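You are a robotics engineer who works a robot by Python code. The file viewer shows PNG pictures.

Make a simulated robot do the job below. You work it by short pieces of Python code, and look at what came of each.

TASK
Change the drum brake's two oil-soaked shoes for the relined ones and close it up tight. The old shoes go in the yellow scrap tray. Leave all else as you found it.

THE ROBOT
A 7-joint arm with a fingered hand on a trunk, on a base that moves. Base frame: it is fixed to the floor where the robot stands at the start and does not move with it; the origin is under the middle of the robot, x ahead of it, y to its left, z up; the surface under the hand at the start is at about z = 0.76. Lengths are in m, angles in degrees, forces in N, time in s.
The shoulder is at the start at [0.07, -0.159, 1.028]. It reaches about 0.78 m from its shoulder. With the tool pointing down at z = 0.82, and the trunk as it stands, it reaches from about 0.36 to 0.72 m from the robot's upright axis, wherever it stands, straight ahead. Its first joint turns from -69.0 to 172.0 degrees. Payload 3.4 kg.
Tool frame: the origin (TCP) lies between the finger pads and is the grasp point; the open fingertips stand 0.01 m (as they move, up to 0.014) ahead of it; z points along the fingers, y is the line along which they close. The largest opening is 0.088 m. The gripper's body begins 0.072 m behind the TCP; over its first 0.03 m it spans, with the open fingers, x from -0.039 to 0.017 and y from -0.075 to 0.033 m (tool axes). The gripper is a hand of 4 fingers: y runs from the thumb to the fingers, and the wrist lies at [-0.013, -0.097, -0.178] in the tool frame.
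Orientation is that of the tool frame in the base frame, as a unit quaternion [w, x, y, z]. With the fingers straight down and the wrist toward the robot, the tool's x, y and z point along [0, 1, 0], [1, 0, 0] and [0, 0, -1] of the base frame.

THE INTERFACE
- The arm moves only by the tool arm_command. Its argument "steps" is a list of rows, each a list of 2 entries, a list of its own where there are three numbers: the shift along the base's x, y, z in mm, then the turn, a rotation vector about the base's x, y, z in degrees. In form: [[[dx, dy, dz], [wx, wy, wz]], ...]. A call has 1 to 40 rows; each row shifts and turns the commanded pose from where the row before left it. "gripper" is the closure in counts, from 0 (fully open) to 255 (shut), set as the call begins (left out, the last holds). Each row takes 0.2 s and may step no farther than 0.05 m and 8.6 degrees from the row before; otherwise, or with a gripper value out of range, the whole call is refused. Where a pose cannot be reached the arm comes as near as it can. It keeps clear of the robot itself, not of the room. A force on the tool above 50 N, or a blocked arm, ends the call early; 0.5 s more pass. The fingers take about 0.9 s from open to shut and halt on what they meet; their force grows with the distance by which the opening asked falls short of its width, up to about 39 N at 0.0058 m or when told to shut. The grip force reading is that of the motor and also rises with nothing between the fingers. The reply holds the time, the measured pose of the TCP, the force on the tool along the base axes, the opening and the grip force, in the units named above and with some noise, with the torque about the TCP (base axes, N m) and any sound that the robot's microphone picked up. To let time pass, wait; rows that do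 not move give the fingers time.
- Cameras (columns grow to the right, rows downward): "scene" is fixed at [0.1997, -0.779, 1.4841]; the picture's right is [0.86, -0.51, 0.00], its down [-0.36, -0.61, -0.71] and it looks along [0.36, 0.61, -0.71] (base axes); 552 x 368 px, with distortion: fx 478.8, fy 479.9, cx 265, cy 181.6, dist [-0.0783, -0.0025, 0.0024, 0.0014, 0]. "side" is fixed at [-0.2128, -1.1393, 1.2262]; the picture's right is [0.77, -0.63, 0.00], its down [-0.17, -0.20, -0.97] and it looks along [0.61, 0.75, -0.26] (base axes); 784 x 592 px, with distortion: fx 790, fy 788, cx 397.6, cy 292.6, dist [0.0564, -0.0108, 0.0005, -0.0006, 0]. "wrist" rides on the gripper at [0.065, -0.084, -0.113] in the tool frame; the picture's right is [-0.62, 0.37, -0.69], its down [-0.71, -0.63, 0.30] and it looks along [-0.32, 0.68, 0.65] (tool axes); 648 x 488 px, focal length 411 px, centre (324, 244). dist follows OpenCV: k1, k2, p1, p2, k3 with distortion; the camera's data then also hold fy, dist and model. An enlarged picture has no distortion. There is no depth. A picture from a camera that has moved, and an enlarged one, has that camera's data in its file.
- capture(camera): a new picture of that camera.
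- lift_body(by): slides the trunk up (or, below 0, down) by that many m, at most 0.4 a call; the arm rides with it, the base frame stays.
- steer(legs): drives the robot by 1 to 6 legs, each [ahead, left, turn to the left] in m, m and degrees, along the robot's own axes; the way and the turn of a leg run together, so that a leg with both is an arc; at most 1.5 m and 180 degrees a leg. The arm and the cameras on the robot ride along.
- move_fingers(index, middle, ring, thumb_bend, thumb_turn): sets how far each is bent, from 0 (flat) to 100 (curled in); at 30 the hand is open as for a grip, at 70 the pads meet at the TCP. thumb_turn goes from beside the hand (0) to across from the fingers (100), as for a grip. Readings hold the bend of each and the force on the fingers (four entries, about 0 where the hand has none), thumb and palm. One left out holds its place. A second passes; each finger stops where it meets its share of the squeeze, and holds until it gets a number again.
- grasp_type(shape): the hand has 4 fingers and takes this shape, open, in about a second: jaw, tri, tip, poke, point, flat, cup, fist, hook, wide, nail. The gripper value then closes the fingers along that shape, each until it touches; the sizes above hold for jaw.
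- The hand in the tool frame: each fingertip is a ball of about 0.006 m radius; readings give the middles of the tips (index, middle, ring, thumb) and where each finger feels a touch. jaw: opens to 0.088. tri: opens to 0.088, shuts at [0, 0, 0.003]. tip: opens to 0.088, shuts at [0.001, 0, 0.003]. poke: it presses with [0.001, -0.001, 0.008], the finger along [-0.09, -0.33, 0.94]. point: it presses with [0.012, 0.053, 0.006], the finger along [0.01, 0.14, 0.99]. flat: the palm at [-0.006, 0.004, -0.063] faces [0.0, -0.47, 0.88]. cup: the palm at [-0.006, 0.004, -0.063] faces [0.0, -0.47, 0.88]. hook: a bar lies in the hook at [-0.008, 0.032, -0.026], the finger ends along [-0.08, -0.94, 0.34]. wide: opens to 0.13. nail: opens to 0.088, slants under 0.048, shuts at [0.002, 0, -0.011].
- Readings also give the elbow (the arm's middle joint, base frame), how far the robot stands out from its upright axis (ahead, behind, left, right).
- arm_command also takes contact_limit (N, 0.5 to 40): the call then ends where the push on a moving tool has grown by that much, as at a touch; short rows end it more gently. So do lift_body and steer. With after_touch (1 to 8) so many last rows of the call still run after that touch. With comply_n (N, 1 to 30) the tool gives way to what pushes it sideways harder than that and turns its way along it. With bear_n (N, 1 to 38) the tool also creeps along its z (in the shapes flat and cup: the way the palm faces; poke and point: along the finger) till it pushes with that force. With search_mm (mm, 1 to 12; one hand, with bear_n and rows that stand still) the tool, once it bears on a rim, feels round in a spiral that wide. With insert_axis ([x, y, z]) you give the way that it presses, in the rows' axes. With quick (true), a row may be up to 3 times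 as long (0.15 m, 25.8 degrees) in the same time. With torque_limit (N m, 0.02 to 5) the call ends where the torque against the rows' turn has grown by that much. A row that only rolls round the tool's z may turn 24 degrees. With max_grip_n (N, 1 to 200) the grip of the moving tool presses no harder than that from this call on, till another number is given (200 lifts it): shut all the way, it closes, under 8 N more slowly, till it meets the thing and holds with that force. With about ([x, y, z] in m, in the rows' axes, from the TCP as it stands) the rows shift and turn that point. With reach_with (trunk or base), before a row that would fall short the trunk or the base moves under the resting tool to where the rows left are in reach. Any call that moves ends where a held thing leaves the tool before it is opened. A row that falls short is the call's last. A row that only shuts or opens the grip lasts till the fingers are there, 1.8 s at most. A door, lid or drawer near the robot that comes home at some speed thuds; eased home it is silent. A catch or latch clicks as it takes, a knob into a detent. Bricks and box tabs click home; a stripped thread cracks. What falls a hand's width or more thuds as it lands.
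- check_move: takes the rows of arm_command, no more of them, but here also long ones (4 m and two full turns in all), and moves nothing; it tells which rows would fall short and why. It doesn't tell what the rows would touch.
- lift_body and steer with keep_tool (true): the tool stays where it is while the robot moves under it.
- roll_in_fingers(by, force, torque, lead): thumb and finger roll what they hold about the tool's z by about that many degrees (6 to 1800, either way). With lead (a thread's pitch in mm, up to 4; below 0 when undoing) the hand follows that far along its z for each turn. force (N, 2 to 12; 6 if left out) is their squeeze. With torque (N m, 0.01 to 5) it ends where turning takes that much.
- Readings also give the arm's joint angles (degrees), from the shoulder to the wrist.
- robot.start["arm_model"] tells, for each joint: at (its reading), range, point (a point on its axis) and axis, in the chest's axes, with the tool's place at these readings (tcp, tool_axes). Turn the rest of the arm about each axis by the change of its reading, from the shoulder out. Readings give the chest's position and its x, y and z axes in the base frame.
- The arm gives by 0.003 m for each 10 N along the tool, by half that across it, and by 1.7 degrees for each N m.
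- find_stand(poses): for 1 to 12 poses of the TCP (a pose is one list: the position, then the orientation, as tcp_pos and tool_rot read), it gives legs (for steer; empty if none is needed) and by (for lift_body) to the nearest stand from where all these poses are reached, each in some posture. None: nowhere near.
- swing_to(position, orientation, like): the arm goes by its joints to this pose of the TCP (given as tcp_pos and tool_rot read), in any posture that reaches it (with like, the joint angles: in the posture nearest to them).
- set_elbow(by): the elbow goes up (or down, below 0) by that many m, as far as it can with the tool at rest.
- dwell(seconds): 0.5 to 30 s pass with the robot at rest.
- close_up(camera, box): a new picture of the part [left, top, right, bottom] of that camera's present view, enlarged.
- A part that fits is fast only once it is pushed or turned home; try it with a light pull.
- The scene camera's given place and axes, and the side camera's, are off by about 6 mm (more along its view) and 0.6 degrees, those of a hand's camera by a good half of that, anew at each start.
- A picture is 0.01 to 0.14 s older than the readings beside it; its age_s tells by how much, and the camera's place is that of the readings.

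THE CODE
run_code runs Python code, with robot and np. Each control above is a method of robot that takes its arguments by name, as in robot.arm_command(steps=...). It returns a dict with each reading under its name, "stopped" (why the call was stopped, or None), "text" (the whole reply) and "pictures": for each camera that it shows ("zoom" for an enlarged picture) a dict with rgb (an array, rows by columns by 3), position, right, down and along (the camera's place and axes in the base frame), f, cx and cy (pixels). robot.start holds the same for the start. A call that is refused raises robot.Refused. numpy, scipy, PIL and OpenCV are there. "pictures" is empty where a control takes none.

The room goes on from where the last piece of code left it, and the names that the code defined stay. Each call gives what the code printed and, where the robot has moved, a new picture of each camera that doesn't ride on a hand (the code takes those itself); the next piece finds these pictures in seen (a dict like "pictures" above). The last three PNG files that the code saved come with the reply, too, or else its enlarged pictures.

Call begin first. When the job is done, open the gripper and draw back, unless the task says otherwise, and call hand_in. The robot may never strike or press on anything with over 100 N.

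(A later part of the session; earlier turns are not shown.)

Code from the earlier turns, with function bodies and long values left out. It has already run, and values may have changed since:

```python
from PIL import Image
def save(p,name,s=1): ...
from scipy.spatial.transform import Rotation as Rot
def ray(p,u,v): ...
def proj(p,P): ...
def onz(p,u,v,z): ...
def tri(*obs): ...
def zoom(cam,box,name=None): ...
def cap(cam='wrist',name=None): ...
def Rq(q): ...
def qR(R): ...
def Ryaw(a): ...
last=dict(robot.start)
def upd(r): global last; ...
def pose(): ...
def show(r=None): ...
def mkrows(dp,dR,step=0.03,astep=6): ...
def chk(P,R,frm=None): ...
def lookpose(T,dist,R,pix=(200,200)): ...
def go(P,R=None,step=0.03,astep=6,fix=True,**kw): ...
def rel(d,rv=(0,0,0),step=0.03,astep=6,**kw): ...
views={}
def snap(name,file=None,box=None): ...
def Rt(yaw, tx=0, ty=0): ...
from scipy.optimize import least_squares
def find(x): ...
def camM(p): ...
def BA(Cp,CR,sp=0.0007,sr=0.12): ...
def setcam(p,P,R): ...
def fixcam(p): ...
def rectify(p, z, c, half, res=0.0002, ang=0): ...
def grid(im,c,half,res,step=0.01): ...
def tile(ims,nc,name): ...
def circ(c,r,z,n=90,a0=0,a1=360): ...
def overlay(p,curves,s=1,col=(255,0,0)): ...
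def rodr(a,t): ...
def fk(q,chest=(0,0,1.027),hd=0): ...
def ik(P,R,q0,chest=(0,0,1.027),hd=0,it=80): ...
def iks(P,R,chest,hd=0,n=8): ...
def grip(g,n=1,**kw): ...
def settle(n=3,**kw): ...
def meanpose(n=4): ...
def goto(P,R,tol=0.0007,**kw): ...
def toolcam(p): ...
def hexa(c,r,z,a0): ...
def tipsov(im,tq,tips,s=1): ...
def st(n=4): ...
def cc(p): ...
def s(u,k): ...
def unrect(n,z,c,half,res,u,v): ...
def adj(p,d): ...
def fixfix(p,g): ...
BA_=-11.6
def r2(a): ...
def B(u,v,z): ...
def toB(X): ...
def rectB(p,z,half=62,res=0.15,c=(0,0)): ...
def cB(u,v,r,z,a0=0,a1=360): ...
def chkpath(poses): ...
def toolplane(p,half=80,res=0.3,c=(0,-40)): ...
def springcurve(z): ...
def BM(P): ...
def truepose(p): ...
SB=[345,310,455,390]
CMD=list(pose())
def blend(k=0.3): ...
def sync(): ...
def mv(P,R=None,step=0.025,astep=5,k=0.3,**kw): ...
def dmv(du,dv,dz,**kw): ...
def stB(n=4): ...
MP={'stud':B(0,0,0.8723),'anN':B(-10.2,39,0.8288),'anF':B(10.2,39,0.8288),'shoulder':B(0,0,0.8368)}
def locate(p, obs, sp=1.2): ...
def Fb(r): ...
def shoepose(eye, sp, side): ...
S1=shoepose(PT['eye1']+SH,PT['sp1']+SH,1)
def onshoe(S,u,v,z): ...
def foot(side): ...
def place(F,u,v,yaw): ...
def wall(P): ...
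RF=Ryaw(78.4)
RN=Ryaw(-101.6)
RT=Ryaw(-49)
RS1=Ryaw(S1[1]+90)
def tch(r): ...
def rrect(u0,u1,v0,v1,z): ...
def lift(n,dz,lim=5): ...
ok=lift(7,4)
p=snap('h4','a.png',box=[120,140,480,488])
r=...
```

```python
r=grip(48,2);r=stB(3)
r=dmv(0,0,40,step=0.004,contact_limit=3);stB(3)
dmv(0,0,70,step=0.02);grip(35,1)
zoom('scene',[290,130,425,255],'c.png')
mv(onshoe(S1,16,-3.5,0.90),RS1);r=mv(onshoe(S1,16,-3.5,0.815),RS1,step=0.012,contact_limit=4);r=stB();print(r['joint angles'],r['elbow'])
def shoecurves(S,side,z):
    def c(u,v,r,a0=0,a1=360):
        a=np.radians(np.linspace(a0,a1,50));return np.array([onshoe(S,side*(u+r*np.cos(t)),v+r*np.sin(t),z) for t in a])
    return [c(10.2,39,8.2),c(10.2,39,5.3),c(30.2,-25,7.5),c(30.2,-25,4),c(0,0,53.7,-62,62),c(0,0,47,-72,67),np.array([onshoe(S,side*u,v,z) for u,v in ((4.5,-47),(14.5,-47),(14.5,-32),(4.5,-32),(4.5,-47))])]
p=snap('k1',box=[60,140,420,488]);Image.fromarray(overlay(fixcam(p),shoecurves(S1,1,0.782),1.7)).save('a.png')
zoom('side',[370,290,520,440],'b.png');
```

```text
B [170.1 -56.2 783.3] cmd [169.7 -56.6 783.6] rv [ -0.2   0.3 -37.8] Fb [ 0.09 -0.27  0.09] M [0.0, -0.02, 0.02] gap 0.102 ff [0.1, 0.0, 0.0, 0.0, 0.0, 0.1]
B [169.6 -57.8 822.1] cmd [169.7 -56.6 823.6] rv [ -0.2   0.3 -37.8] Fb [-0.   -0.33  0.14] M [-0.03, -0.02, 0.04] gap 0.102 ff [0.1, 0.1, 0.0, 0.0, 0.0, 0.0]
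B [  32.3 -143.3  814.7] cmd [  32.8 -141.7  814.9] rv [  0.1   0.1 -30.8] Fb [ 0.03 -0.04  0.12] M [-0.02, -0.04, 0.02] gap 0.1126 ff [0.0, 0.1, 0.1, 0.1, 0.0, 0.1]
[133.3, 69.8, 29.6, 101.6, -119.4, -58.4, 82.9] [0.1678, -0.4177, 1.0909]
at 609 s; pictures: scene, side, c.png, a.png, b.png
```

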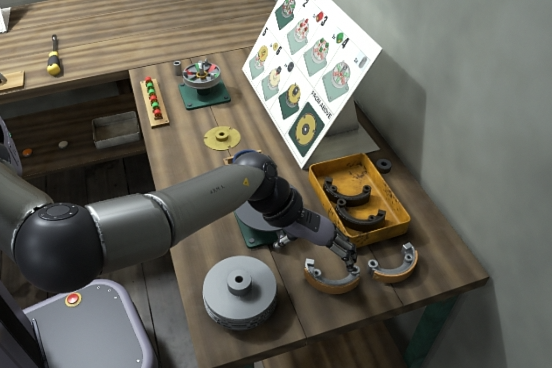

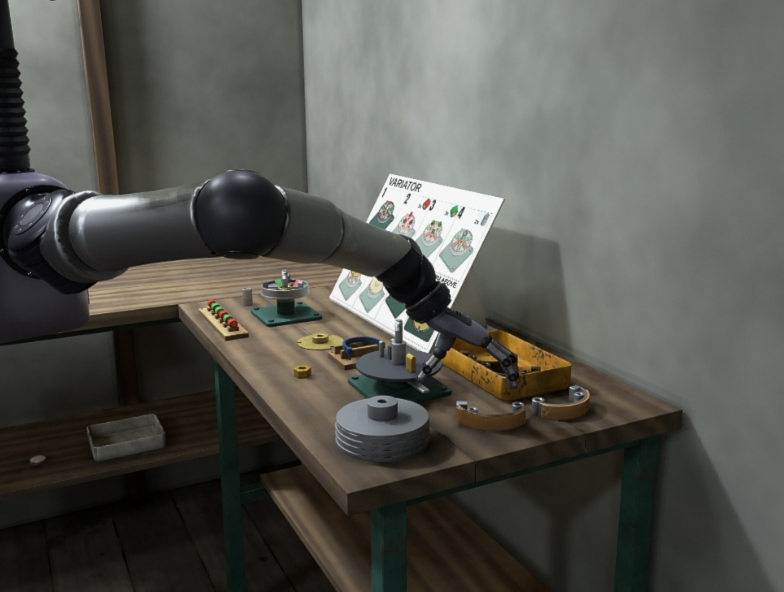

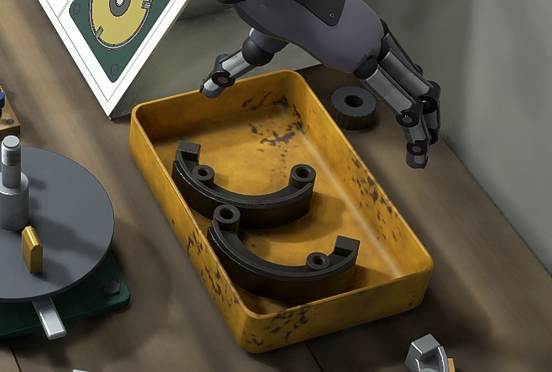

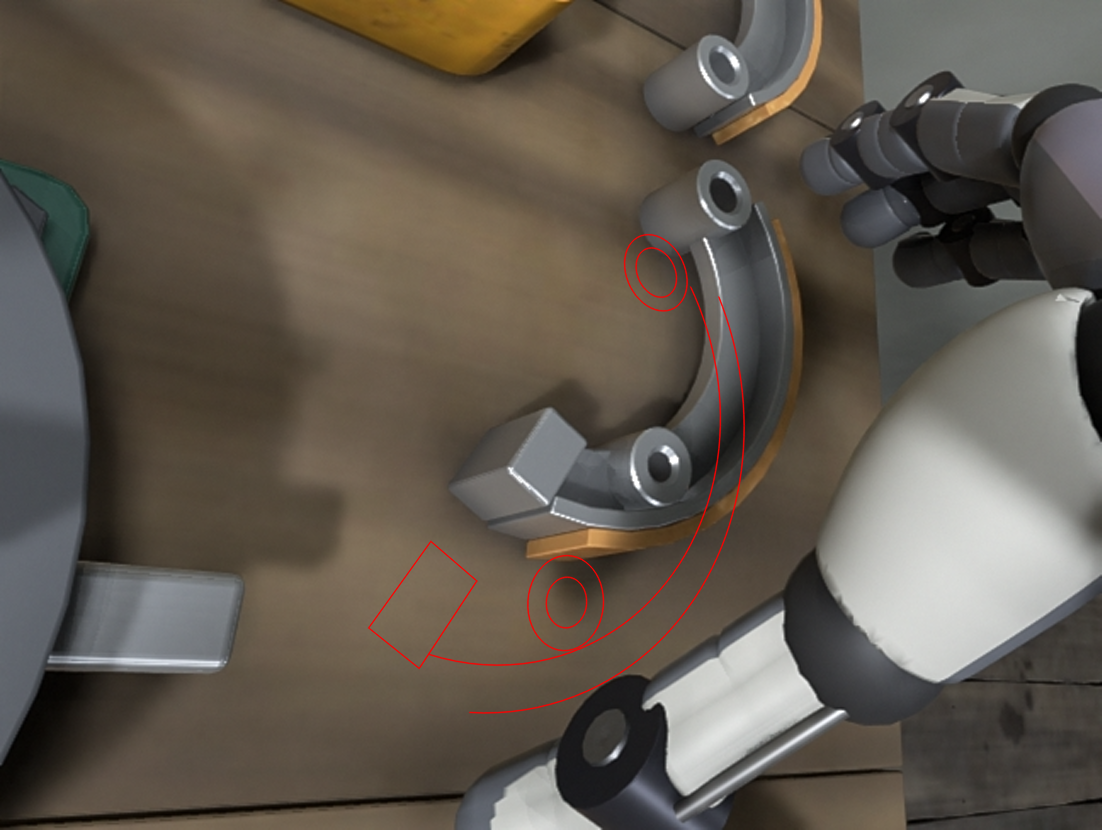

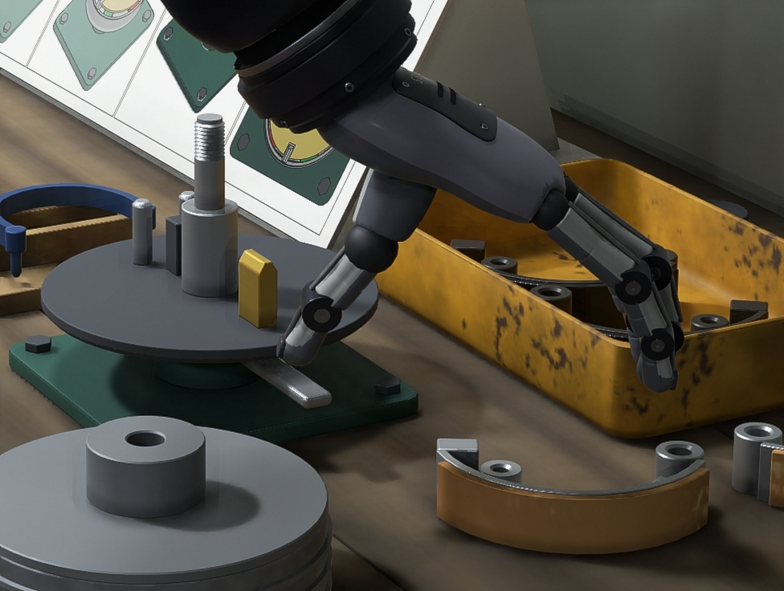

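```python
print(last['text'])
LOG=[]
_upd=upd
def upd(r):
    t=r.get('text','')
    for l in t.split('\n'):
        if any(w in l.lower() for w in ('sound','click','thud','hear','crack')): print('!!',l)
    LOG.append(t);return _upd(r)
q=fixcam(views['k1'])
e1=onz(q,*s((724,194),1.7),0.782);b1=onz(q,*s((661,464),1.7),0.782);e2=onz(q,*s((724,64),1.7),0.782)
print(e1,b1,e2,np.linalg.norm(e1-b1))
z1=zoom('side',[440,370,600,450],'a.png');z2=zoom('scene',[290,235,430,305],'b.png')
```

```text
time_s: 608.8
tcp_pos: [0.5128, -0.3959, 0.8147]
tool_rot: [-0.001, 0.915, 0.404, 0.0]
force: [0.4, 0.8, 0.4]
mean force: [0.02, -0.04, 0.12]
moment: [-0.02, -0.04, 0.02]
finger_gap: 0.1126
grasp_force: 0.1
shape: wide
bend: [22.0, 22.0, 20.0, 0.0, 100.0]
finger forces: [0.0, 0.1, 0.1, 0.1, 0.0, 0.1]
fingertips: [[0.005, 0.0607, -0.0052], [-0.0099, 0.0621, -0.0037], [-0.0219, 0.0627, -0.0072], [0.0006, -0.0625, -0.0065]]
joint angles: [133.3, 69.8, 29.6, 101.6, -119.4, -58.4, 82.9]
elbow: [0.1678, -0.4177, 1.0909]
joints allow a turn about the tool's z of: [120.0, -140.0]
trunk travel left (down, up): [-0.657, 0.183]
robot x, y, heading: [0.0004, -0.0007, -0.0]
stands out: [0.571, 0.225, 0.225, 0.488]
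chest position: [-0.0003, -0.0013, 1.0345]
chest axes: [[1.0, 0.0, -0.0004], [0.0, 1.0, 0.0018], [0.0004, -0.0018, 1.0]]
[ 0.57   -0.4413  0.782 ] [ 0.5102 -0.4135  0.782 ] [ 0.6052 -0.448   0.782 ] 0.06595603107077977
at 609 s; pictures: a.png, b.png
```

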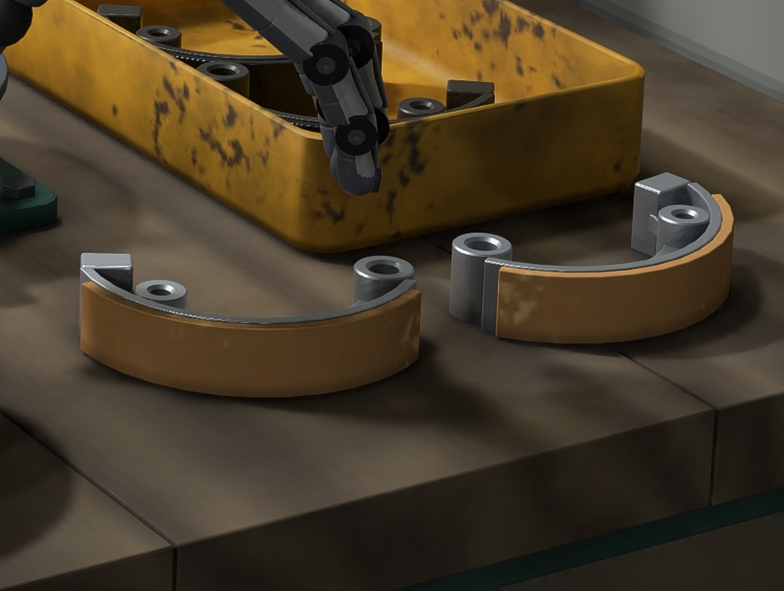

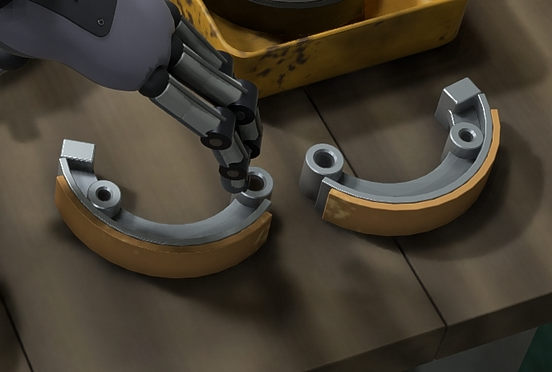

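```python
qs=fixfix(z1,'side');qc=fixfix(z2,'scene')
N={k:tri((qs,*a),(qc,*b)) for k,a,b in [('eye1',(383,267),(255,182)),('sp1',(161,290),(104,193)),('eye2',(482,243),(323,158)),('sp2',(682,213),(467,134))]}
for k in N: print(k,N[k])
e1f=onz(qc,255,182,0.782);b1f=onz(qc,104,193,0.782);print(e1f,b1f)
S1=shoepose((e1+e1f)/2,(b1+b1f)/2,1);print(S1);RS1=Ryaw(S1[1]+90)
grip(42,1)
mv(onshoe(S1,16,-4,0.815),RS1);mv(onshoe(S1,16,-4,0.790),RS1,step=0.005,contact_limit=3);r=stB();print(r['fingertips'])
p=snap('k2',box=[120,140,480,488]);Image.fromarray(overlay(fixcam(p),shoecurves(S1,1,0.782),1.7)).save('a.png')
zoom('scene',[290,235,430,305],'b.png');
```

```text
eye1 (array([ 0.5699, -0.4405,  0.7826]), array([0.0004, 0.0004]))
sp1 (array([ 0.5096, -0.4116,  0.7823]), array([0., 0.]))
eye2 (array([ 0.6043, -0.4464,  0.7828]), array([0.0003, 0.0003]))
sp2 (array([ 0.6683, -0.4685,  0.7826]), array([0.0003, 0.0003]))
[ 0.5705 -0.4405  0.782 ] [ 0.5097 -0.4114  0.782 ]
(array([ 0.5487, -0.4071]), np.float64(-132.6156985013618))
B [  57.2 -158.8  789.8] cmd [  57.8 -158.9  790. ] rv [  0.    0.  -31.1] Fb [-0.01 -0.15  0.01] M [0.02, 0.0, 0.03] gap 0.1088 ff [0.0, 0.1, 0.0, 0.0, 0.0, 0.0]
[[0.0044, 0.0602, -0.0037], [-0.0089, 0.0606, -0.0026], [-0.0234, 0.061, -0.0063], [-0.0002, -0.0597, -0.0032]]
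at 613 s; pictures: scene, side, a.png, b.png
```

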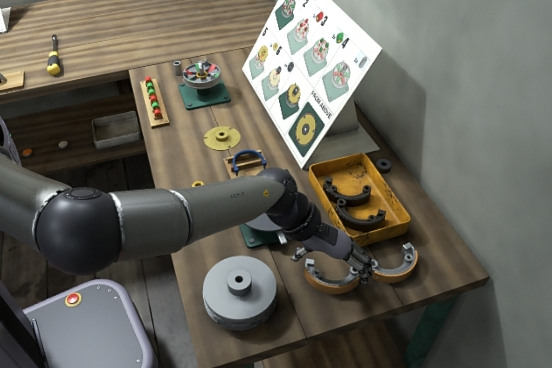

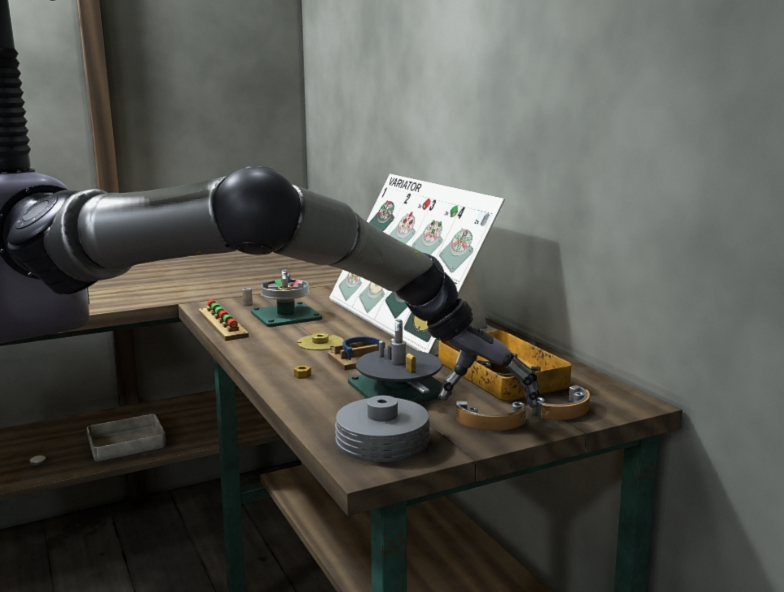

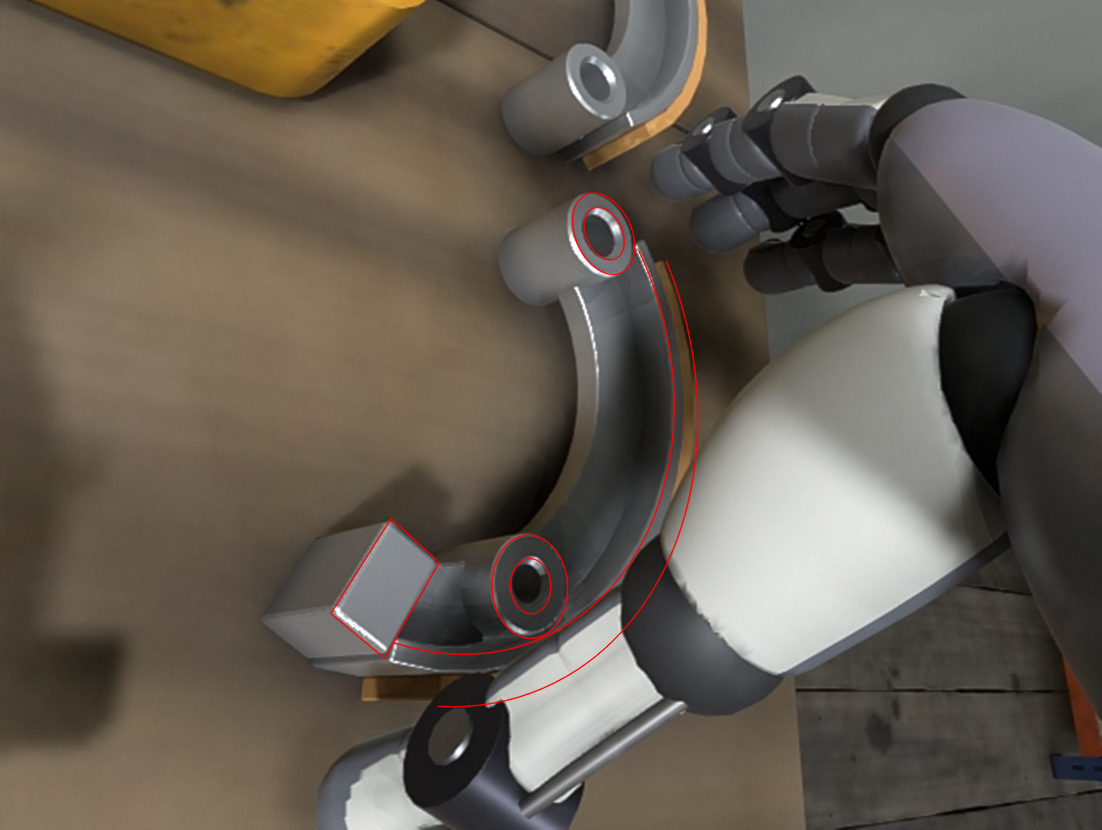

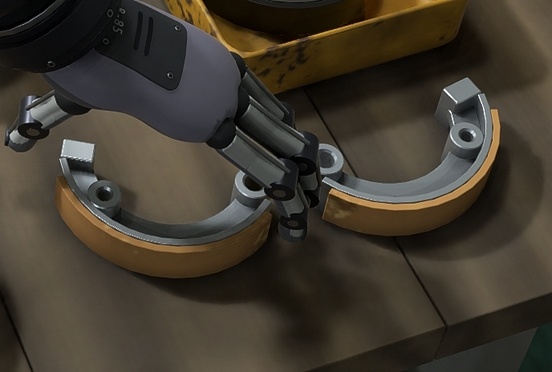

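```python
r=mv(onshoe(S1,16,-4,0.7745),RS1,step=0.002,contact_limit=2.5);stB()
grip(255,2,max_grip_n=7);r=stB(3);print(r['fingertips'],tch(r))
grip(255,2,max_grip_n=12);r=stB(3);print(r['fingertips'],tch(r))
p=snap('k3',box=[120,140,480,488]);K3=pose()
r=dmv(0,0,10,step=0.002);r=stB(3);print(r['fingertips'],tch(r))
p2=snap('k4',box=[120,140,480,488])
tile([overlay(fixcam(p),shoecurves(S1,1,0.782)),p2['rgb']],2,'a.png')
zoom('side',[440,370,560,450],'b.png');
```

```text
B [  57.1 -159.7  773.9] cmd [  57.7 -159.1  774.3] rv [  0.    0.  -31.1] Fb [ 0.29 -0.12 -0.04] M [-0.01, -0.02, 0.01] gap 0.1088 ff [0.0, 0.1, 0.0, 0.1, 0.0, 0.0]
B [  55.7 -159.9  777.4] cmd [  57.7 -159.1  774.3] rv [  0.2   0.3 -31.1] Fb [-1.01  0.51  4.08] M [0.15, 0.13, 0.0] gap 0.0925 ff [4.8, 1.8, 0.1, 0.0, 8.5, 0.0]
[[0.0047, 0.053, 0.001], [-0.0095, 0.0512, 0.0018], [-0.0232, 0.0471, -0.0002], [-0.0001, -0.0523, -0.0003]] [[5.6, 48.2, -6.5], [-6.5, 48.6, 2.4], None, [0.0, -46.8, -4.7]]
B [  56.1 -159.   777. ] cmd [  57.7 -159.1  774.3] rv [  0.3   0.2 -31.1] Fb [-1.06  1.09  4.52] M [0.16, 0.18, 0.01] gap 0.0851 ff [9.6, 4.1, 0.0, 0.0, 15.0, 0.0]
[[0.0058, 0.0533, 0.001], [-0.0095, 0.0512, 0.0018], [-0.0232, 0.0471, -0.0002], [0.0003, -0.0518, 0.0002]] [[6.3, 48.4, -5.0], [-6.9, 49.1, 2.6], None, [-0.6, -45.5, -5.0]]
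B [  59.9 -161.   785.3] cmd [  57.7 -159.1  784.3] rv [  0.    0.  -31.1] Fb [-0.01 -0.22 -0.8 ] M [0.02, -0.02, 0.0] gap 0.0838 ff [9.4, 4.1, 0.0, 0.1, 11.0, 0.0]
[[0.005, 0.0522, 0.0007], [-0.0091, 0.0506, 0.0032], [-0.0232, 0.0471, -0.0002], [-0.0014, -0.0522, -0.0001]] [[5.9, 48.0, -4.7], [-6.4, 47.8, 2.9], None, [-1.3, -46.7, -3.5]]
at 622 s; pictures: scene, side, a.png, b.png
```

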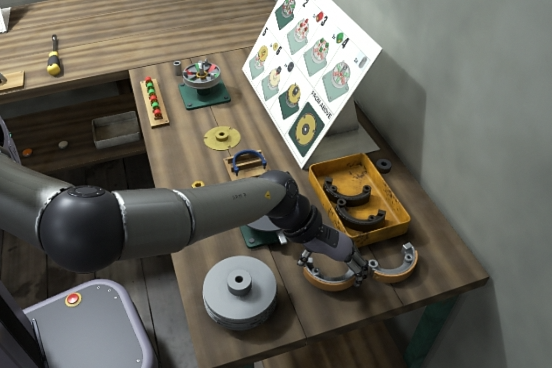

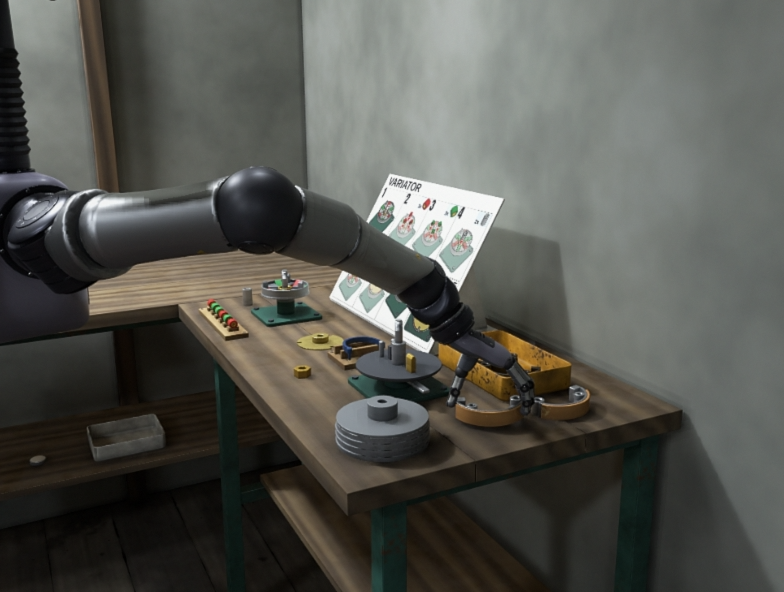

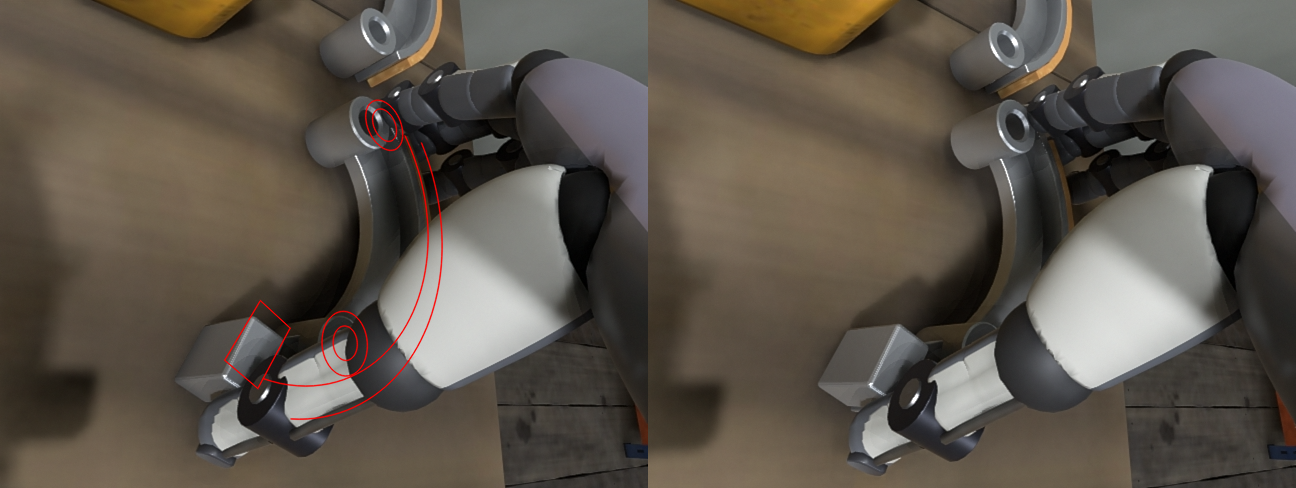

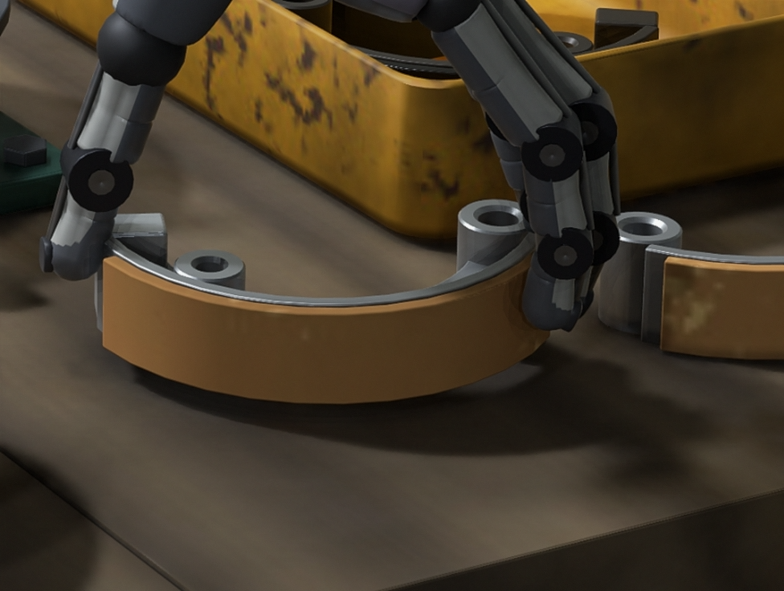

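```python
r=dmv(0,0,-11,step=0.0012,contact_limit=2);stB(3)
r=grip(52,2);r=stB(3);print(r['fingertips'])
# shift 2 mm toward the thumb, go deeper
P=CMD[0]+CMD[1].apply([0.0005,-0.0025,0]);P[2]=0.7725
r=mv(P,RS1,step=0.001,contact_limit=2.5);r=stB(3)
grip(255,2,max_grip_n=6);r=stB(3);print(r['fingertips'],tch(r))
grip(255,2,max_grip_n=11);r=stB(3);print(r['fingertips'],tch(r))
p=snap('k3',box=[120,140,480,488])
r=dmv(0,0,10,step=0.002);r=stB(3);print(r['fingertips'],tch(r))
p2=snap('k4',box=[120,140,480,488])
tile([overlay(fixcam(p),shoecurves(S1,1,0.782)),p2['rgb']],2,'a.png')
zoom('side',[440,370,560,450],'b.png');
```

```text
STOP stopped in row 9: the force on the tool changed by as much a
B [  57.6 -159.8  778. ] cmd [  57.7 -159.7  778. ] rv [  0.1   0.1 -31.1] Fb [0.34 0.44 1.35] M [0.02, 0.02, -0.02] gap 0.0834 ff [11.2, 5.5, 0.1, 0.1, 14.4, 0.0]
B [  57.7 -160.   777.7] cmd [  57.7 -159.7  778. ] rv [  0.    0.  -31.1] Fb [-0.09  0.03 -0.2 ] M [-0.01, -0.03, 0.0] gap 0.1057 ff [0.0, 0.1, 0.0, 0.0, 0.0, 0.0]
[[0.005, 0.0574, -0.0021], [-0.0093, 0.0588, -0.0015], [-0.0229, 0.0579, -0.0044], [0.0001, -0.0578, -0.0025]]
B [  56.5 -159.8  772.4] cmd [  56.  -158.4  772.5] rv [  0.    0.  -31.1] Fb [ 0.29 -0.24  0.03] M [0.0, -0.01, -0.02] gap 0.1037 ff [0.5, 0.0, 0.0, 0.0, 0.0, 0.1]
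B [  56.2 -159.2  772.7] cmd [  56.  -158.4  772.5] rv [ -0.   -0.3 -31. ] Fb [ 0.14 -0.55  1.63] M [0.06, 0.05, -0.04] gap 0.0943 ff [4.9, 2.7, 0.0, 0.1, 6.6, 0.0]
[[0.004, 0.055, -0.0011], [-0.0084, 0.0544, 0.0023], [-0.0228, 0.0492, -0.0004], [0.0002, -0.0509, 0.0016]] [[4.3, 50.6, -8.9], [-6.7, 48.8, 2.2], None, [0.7, -44.9, -10.1]]
B [  54.4 -158.2  771.5] cmd [  56.  -158.4  772.5] rv [ -0.   -0.5 -31. ] Fb [ 0.41 -0.71  1.79] M [0.03, -0.02, 0.02] gap 0.0862 ff [8.7, 4.0, 0.0, 0.0, 11.1, 0.1]
[[0.0053, 0.0537, -0.0001], [-0.0102, 0.0528, 0.0021], [-0.0228, 0.0492, -0.0004], [-0.0002, -0.05, 0.001]] [[4.8, 49.6, -9.2], [-7.7, 50.0, 0.7], None, [1.1, -44.9, -10.7]]
B [  56.9 -158.1  782. ] cmd [  56.  -158.4  782.5] rv [ -0.   -0.5 -31. ] Fb [ 0.03  0.26 -1.15] M [-0.02, -0.02, 0.02] gap 0.0954 ff [7.7, 3.9, 0.0, 0.0, 10.4, 0.0]
[[0.0053, 0.0537, -0.0001], [-0.0094, 0.0527, 0.0024], [-0.0228, 0.0492, -0.0004], [0.0002, -0.0514, 0.0007]] [[5.1, 51.1, -8.0], [-7.3, 48.8, 1.9], None, [-0.4, -44.4, -9.6]]
at 635 s; pictures: scene, side, a.png, b.png
```

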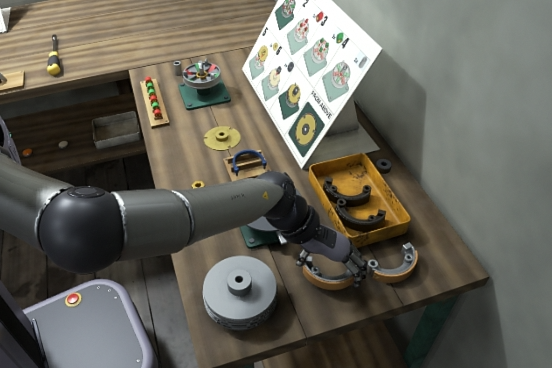

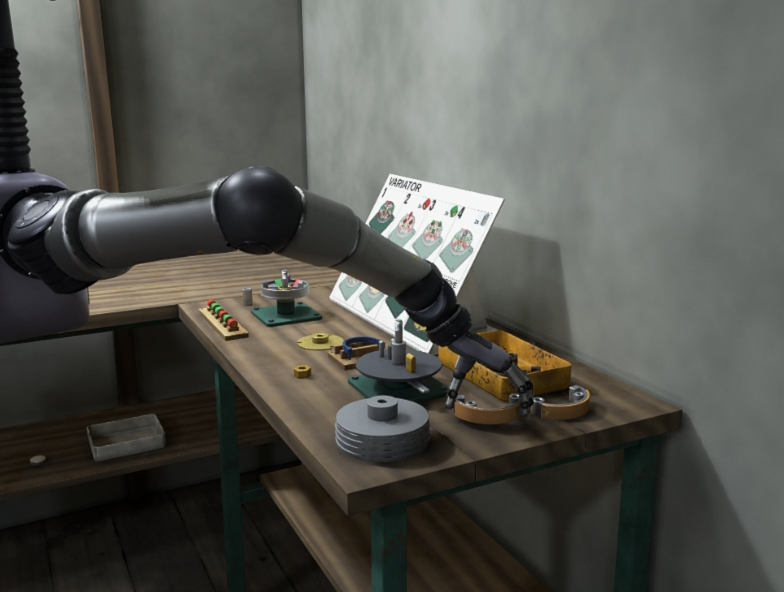

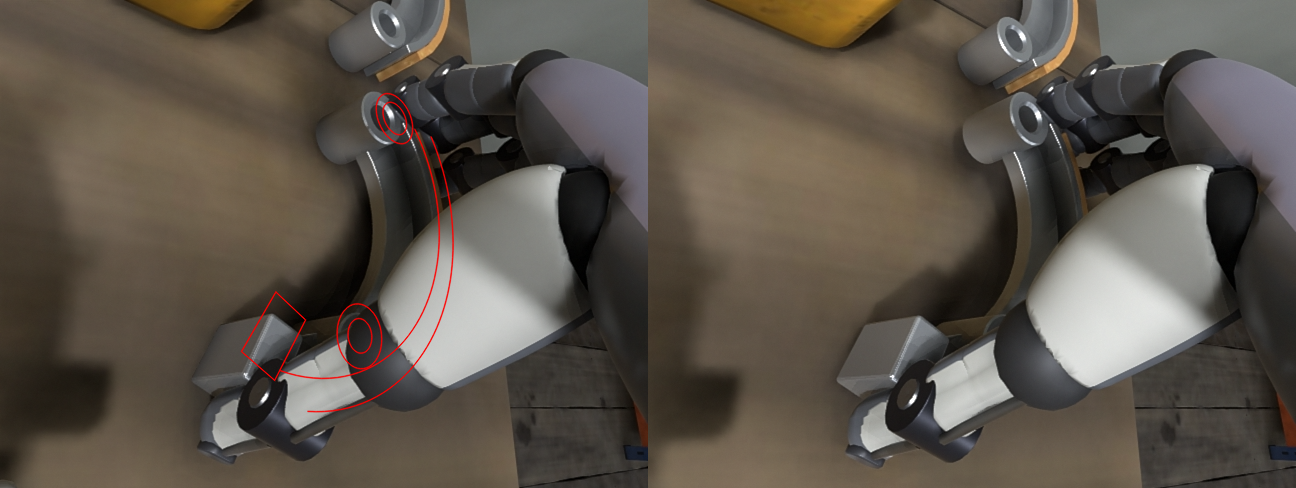

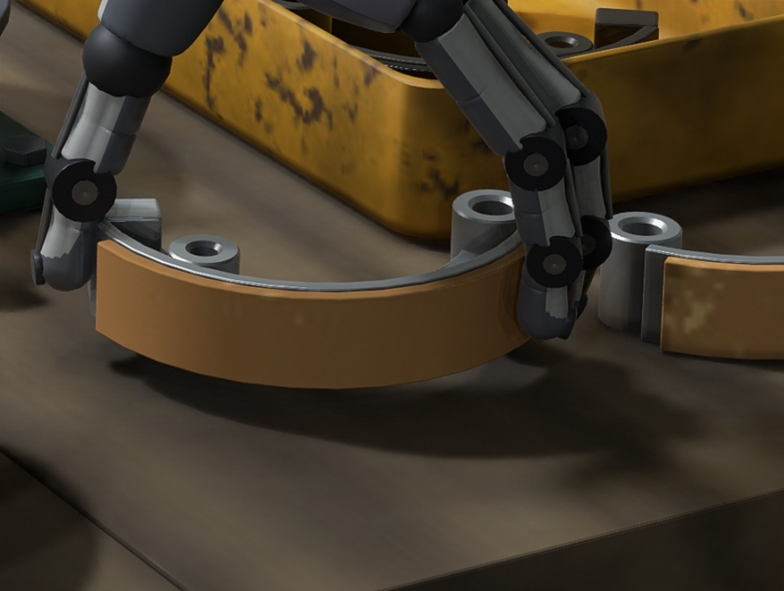

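```python
dmv(0,0,128,step=0.02)
mv(B(20,-10,0.91),Ryaw(20),step=0.02);mv(B(17,-3,0.91),RF,step=0.02);r=stB(3);print(tch(r))
mv(B(17,-3,0.852),RF,step=0.008,contact_limit=3);r=stB(3);print(tch(r),r['joint angles'],r['elbow'])
pa=snap('m1a',box=[240,160,420,295]);pb=snap('m1b',box=[190,330,370,465]);pw=snap('m1')
ps=zoom('side',[370,305,450,365])
tile([pa['rgb'],pb['rgb']],2,'a.png');save(ps,'b.png',1.5);save(pw,'c.png',1.8)
```

```text
B [ 16.6  -2.9 909.1] cmd [ 17.   -3.  909.7] rv [ 0.2 -0.  89.9] Fb [-0.15  0.13 -1.04] M [-0.01, 0.02, 0.01] gap 0.0925 ff [8.3, 4.1, 0.0, 0.1, 11.0, 0.0]
[[4.8, 49.1, -7.2], [-7.5, 48.8, 1.0], None, [-0.3, -45.6, -8.1]]
B [ 16.8  -3.9 852. ] cmd [ 16.9  -3.3 851.9] rv [ 0.2 -0.  89.9] Fb [-0.31 -0.01 -1.08] M [0.02, 0.01, -0.03] gap 0.0905 ff [8.2, 4.0, 0.0, 0.1, 10.7, 0.1]
[[4.8, 49.5, -6.9], [-8.2, 48.7, 2.1], None, [1.0, -45.9, -7.0]] [112.9, 58.1, 54.6, 75.1, -37.0, -66.8, -78.2] [0.2324, -0.3835, 1.0808]
at 647 s; pictures: scene, side, a.png, b.png, c.png
```

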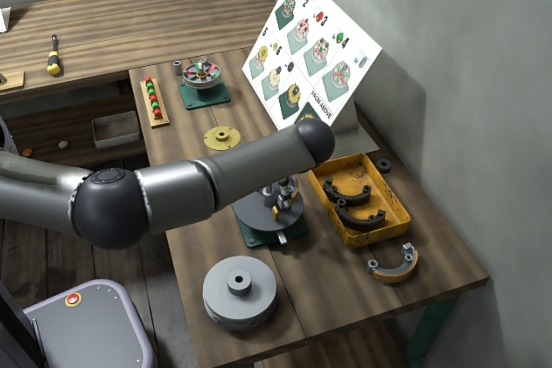

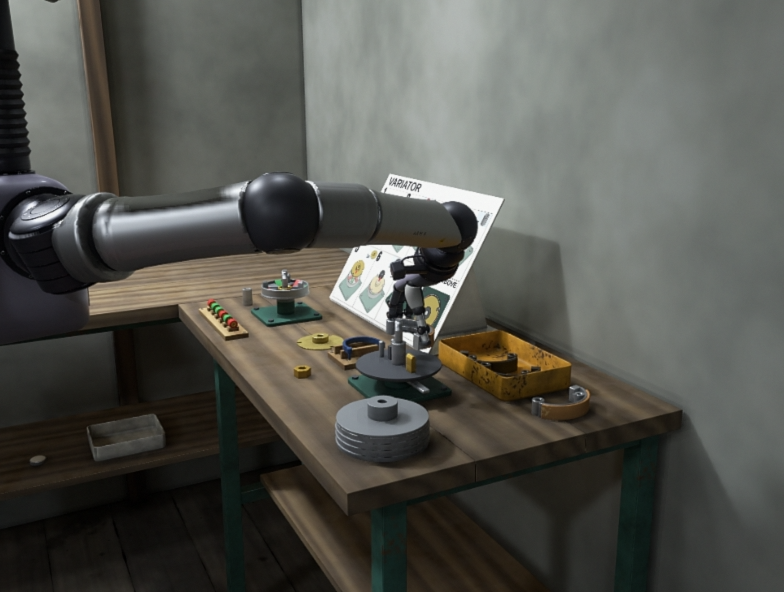

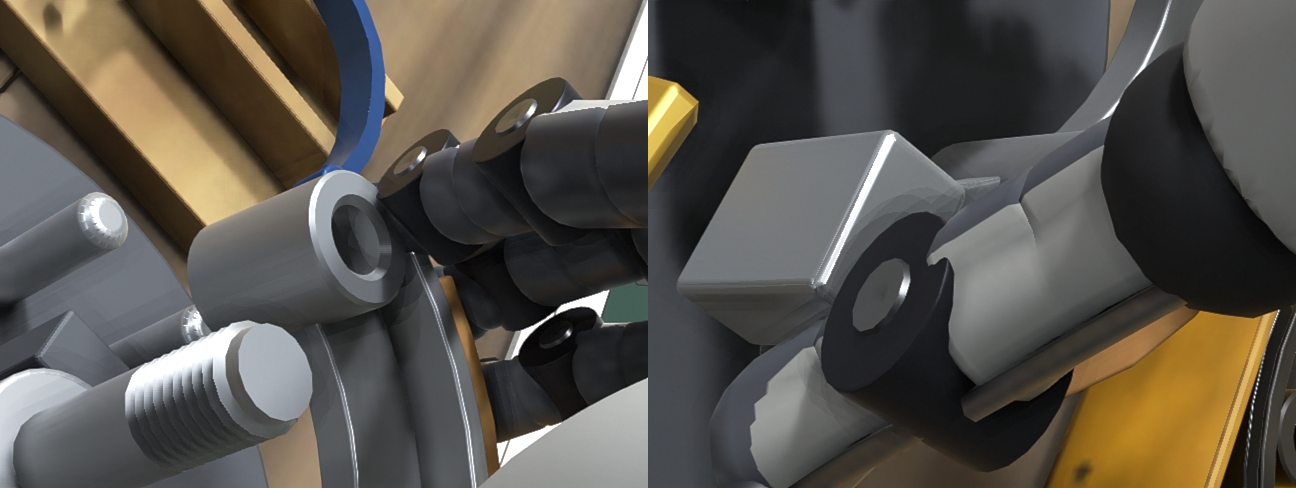

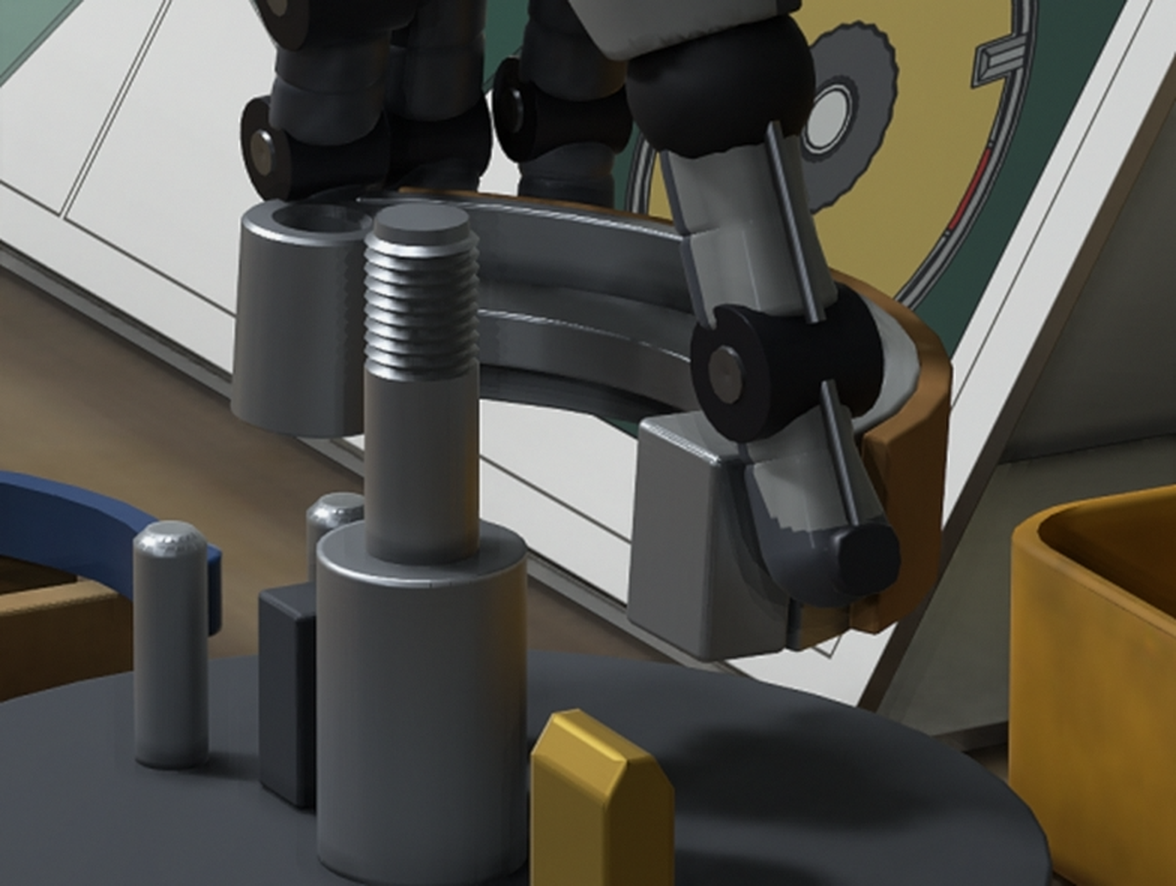

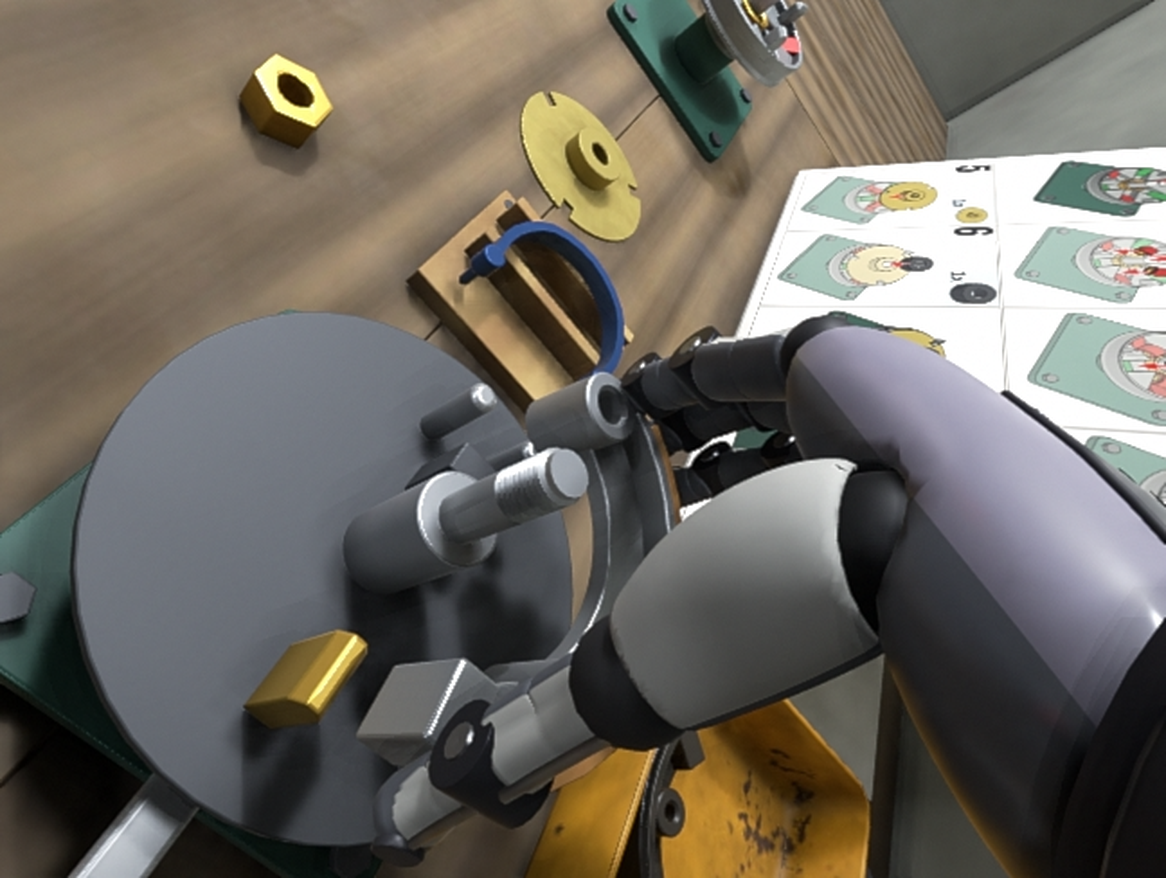

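```python
def fitshoe(side,obsS,obsB,init):
    # obsS: (picture, group, point in shoe frame mm [u,v,h above bottom], uv); obsB: (picture, group, world point, uv)
    gs=sorted(set(o[1] for o in obsS+obsB))
    def pose_(x): return B(init[0]+x[0],init[1]+x[1],(init[2]+x[2])*1e-3),Rot.from_euler('z',BA_,degrees=True)*Rot.from_rotvec(x[3:6],degrees=True)
    def f(x):
        P,R=pose_(x);D=dict(zip(gs,x[6:].reshape(-1,6)));r=[]
        for p,g,X,u in obsS:
            Xw=P+R.apply(np.array(X)*1e-3);r.append((proj(adj(p,D[g]),Xw)[0]-u)/p['f']*np.linalg.norm(Xw-p['position'])/0.00025)
        for p,g,X,u in obsB: r.append((proj(adj(p,D[g]),X)[0]-u)/p['f']*np.linalg.norm(X-p['position'])/0.00025)
        for g in gs: r.append(D[g]/(np.r_[[1.5]*3,[0.12]*3] if g=='w' else np.r_[[0.5]*3,[0.001]*3]))
        return np.concatenate(r)
    so=least_squares(f,np.zeros(6+6*len(gs)),loss='soft_l1');P,R=pose_(so.x)
    print('shoe origin B',toB(P).round(2),'rot(u,v,z)',so.x[3:6].round(2),'cams',dict(zip(gs,so.x[6:].reshape(-1,6).round(2).tolist())))
    print('res mm',(so.fun[:2*len(obsS+obsB)]*0.25).round(2))
    print('eye bottom B',toB(P+R.apply([side*0.0102,0.039,0])).round(2),'toe bottom B',toB(P+R.apply([side*0.0045,-0.0395,0])).round(2))
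    return P,R
qa,qb,qs=fixcam(pa),fixcam(pb),fixfix(ps,'side')
obsS=[(qa,'w',(10.2,39,22),(360,236)),(qb,'w',(4.5,-32,22),(243,131)),(qb,'w',(4.5,-47,22),(170,289)),(qb,'w',(4.5,-32,0),(104,144)),(qb,'w',(4.5,-47,0),(28,287)),(qb,'w',(14.5,-32,22),(318,190))]
obsS+=[(qs,'s',X,s(u,1.5)) for X,u in [((10.2,39,22),(322,216)),((10.2,39,0),(312,412)),((4.5,-32,22),(640,418)),((4.5,-47,22),(718,461)),((4.5,-32,0),(628,626)),((4.5,-47,0),(704,661)),((14.5,-47,0),(786,651))]]
obsB=[(qa,'w',MP['anN'],(108,215)),(qa,'w',MP['stud'],(275,375)),(fixcam(pw),'w',MP['shoulder'],s((458,521),1.8))]+[(qs,'s',MP[k],s(u,1.5)) for k,u in [('anN',(170,528)),('anF',(342,499)),('stud',(421,219))]]
SP,SR=fitshoe(1,obsS,obsB,(0,0,838))
```

```text
shoe origin B [ -1.65  -2.83 839.17] rot(u,v,z) [1.34 2.48 4.1 ] cams {'s': [-0.09, 0.01, 0.13, 0.0, -0.0, 0.0], 'w': [-0.2, 1.41, 2.21, 0.05, -0.03, -0.07]}
res mm [ 0.23  0.06  0.12 -0.58 -0.78  0.15  0.12 -0.23 -0.73  0.4   0.36 -0.2  -0.05 -0.02 -0.04  0.16 -0.21 -0.17  0.12 -0.11 -0.2  -0.27  0.28  0.79
  0.42  0.46  0.05  0.16 -0.48  0.13  0.12 -0.16 -0.16 -0.1  -0.26 -0.    0.32 -0.08]
eye bottom B [  5.74  36.8  839.71] toe bottom B [  5.64 -41.89 837.99]
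at 647 s; pictures: none, as the robot has not moved
```

```python
def align(side,SP,SR,zb,yaw,**kw):
    eye=SP+SR.apply([side*0.0102,0.039,0]);Rt_=Rot.from_euler('z',BA_+yaw,degrees=True);dR=Rt_*SR.inv()
    tgt=B(side*10.2,39,zb);P=tgt+dR.apply(CMD[0]-eye)
    print('move',(toB(P)-toB(CMD[0])).round(1),dR.as_rotvec(degrees=True).round(1))
    return mv(P,dR*CMD[1],step=0.004,astep=2,k=0,**kw)
align(1,SP,SR,0.8325,1.2);r=stB(2+1);print(tch(r))
pa=snap('m2a',box=[240,160,420,295]);pb=snap('m2b',box=[190,330,370,465]);pw=snap('m2')
ps=zoom('side',[370,305,450,365])
tile([pa['rgb'],pb['rgb']],2,'a.png');save(ps,'b.png',1.5);zoom('scene',[245,160,305,220],'c.png');
```

```text
move [ 1.9  2.  -5.9] [-1.8 -2.2 -2.9]
B [ 18.4  -2.2 846.1] cmd [ 18.8  -1.3 846.1] rv [-3.  -0.3 87.1] Fb [ 0.39 -0.02 -0.56] M [0.0, 0.02, 0.0] gap 0.0918 ff [8.7, 4.3, 0.0, 0.0, 11.4, 0.0]
[[4.5, 48.4, -6.4], [-7.6, 48.7, 2.1], None, [1.3, -44.0, -6.9]]
at 649 s; pictures: scene, side, a.png, b.png, c.png
```

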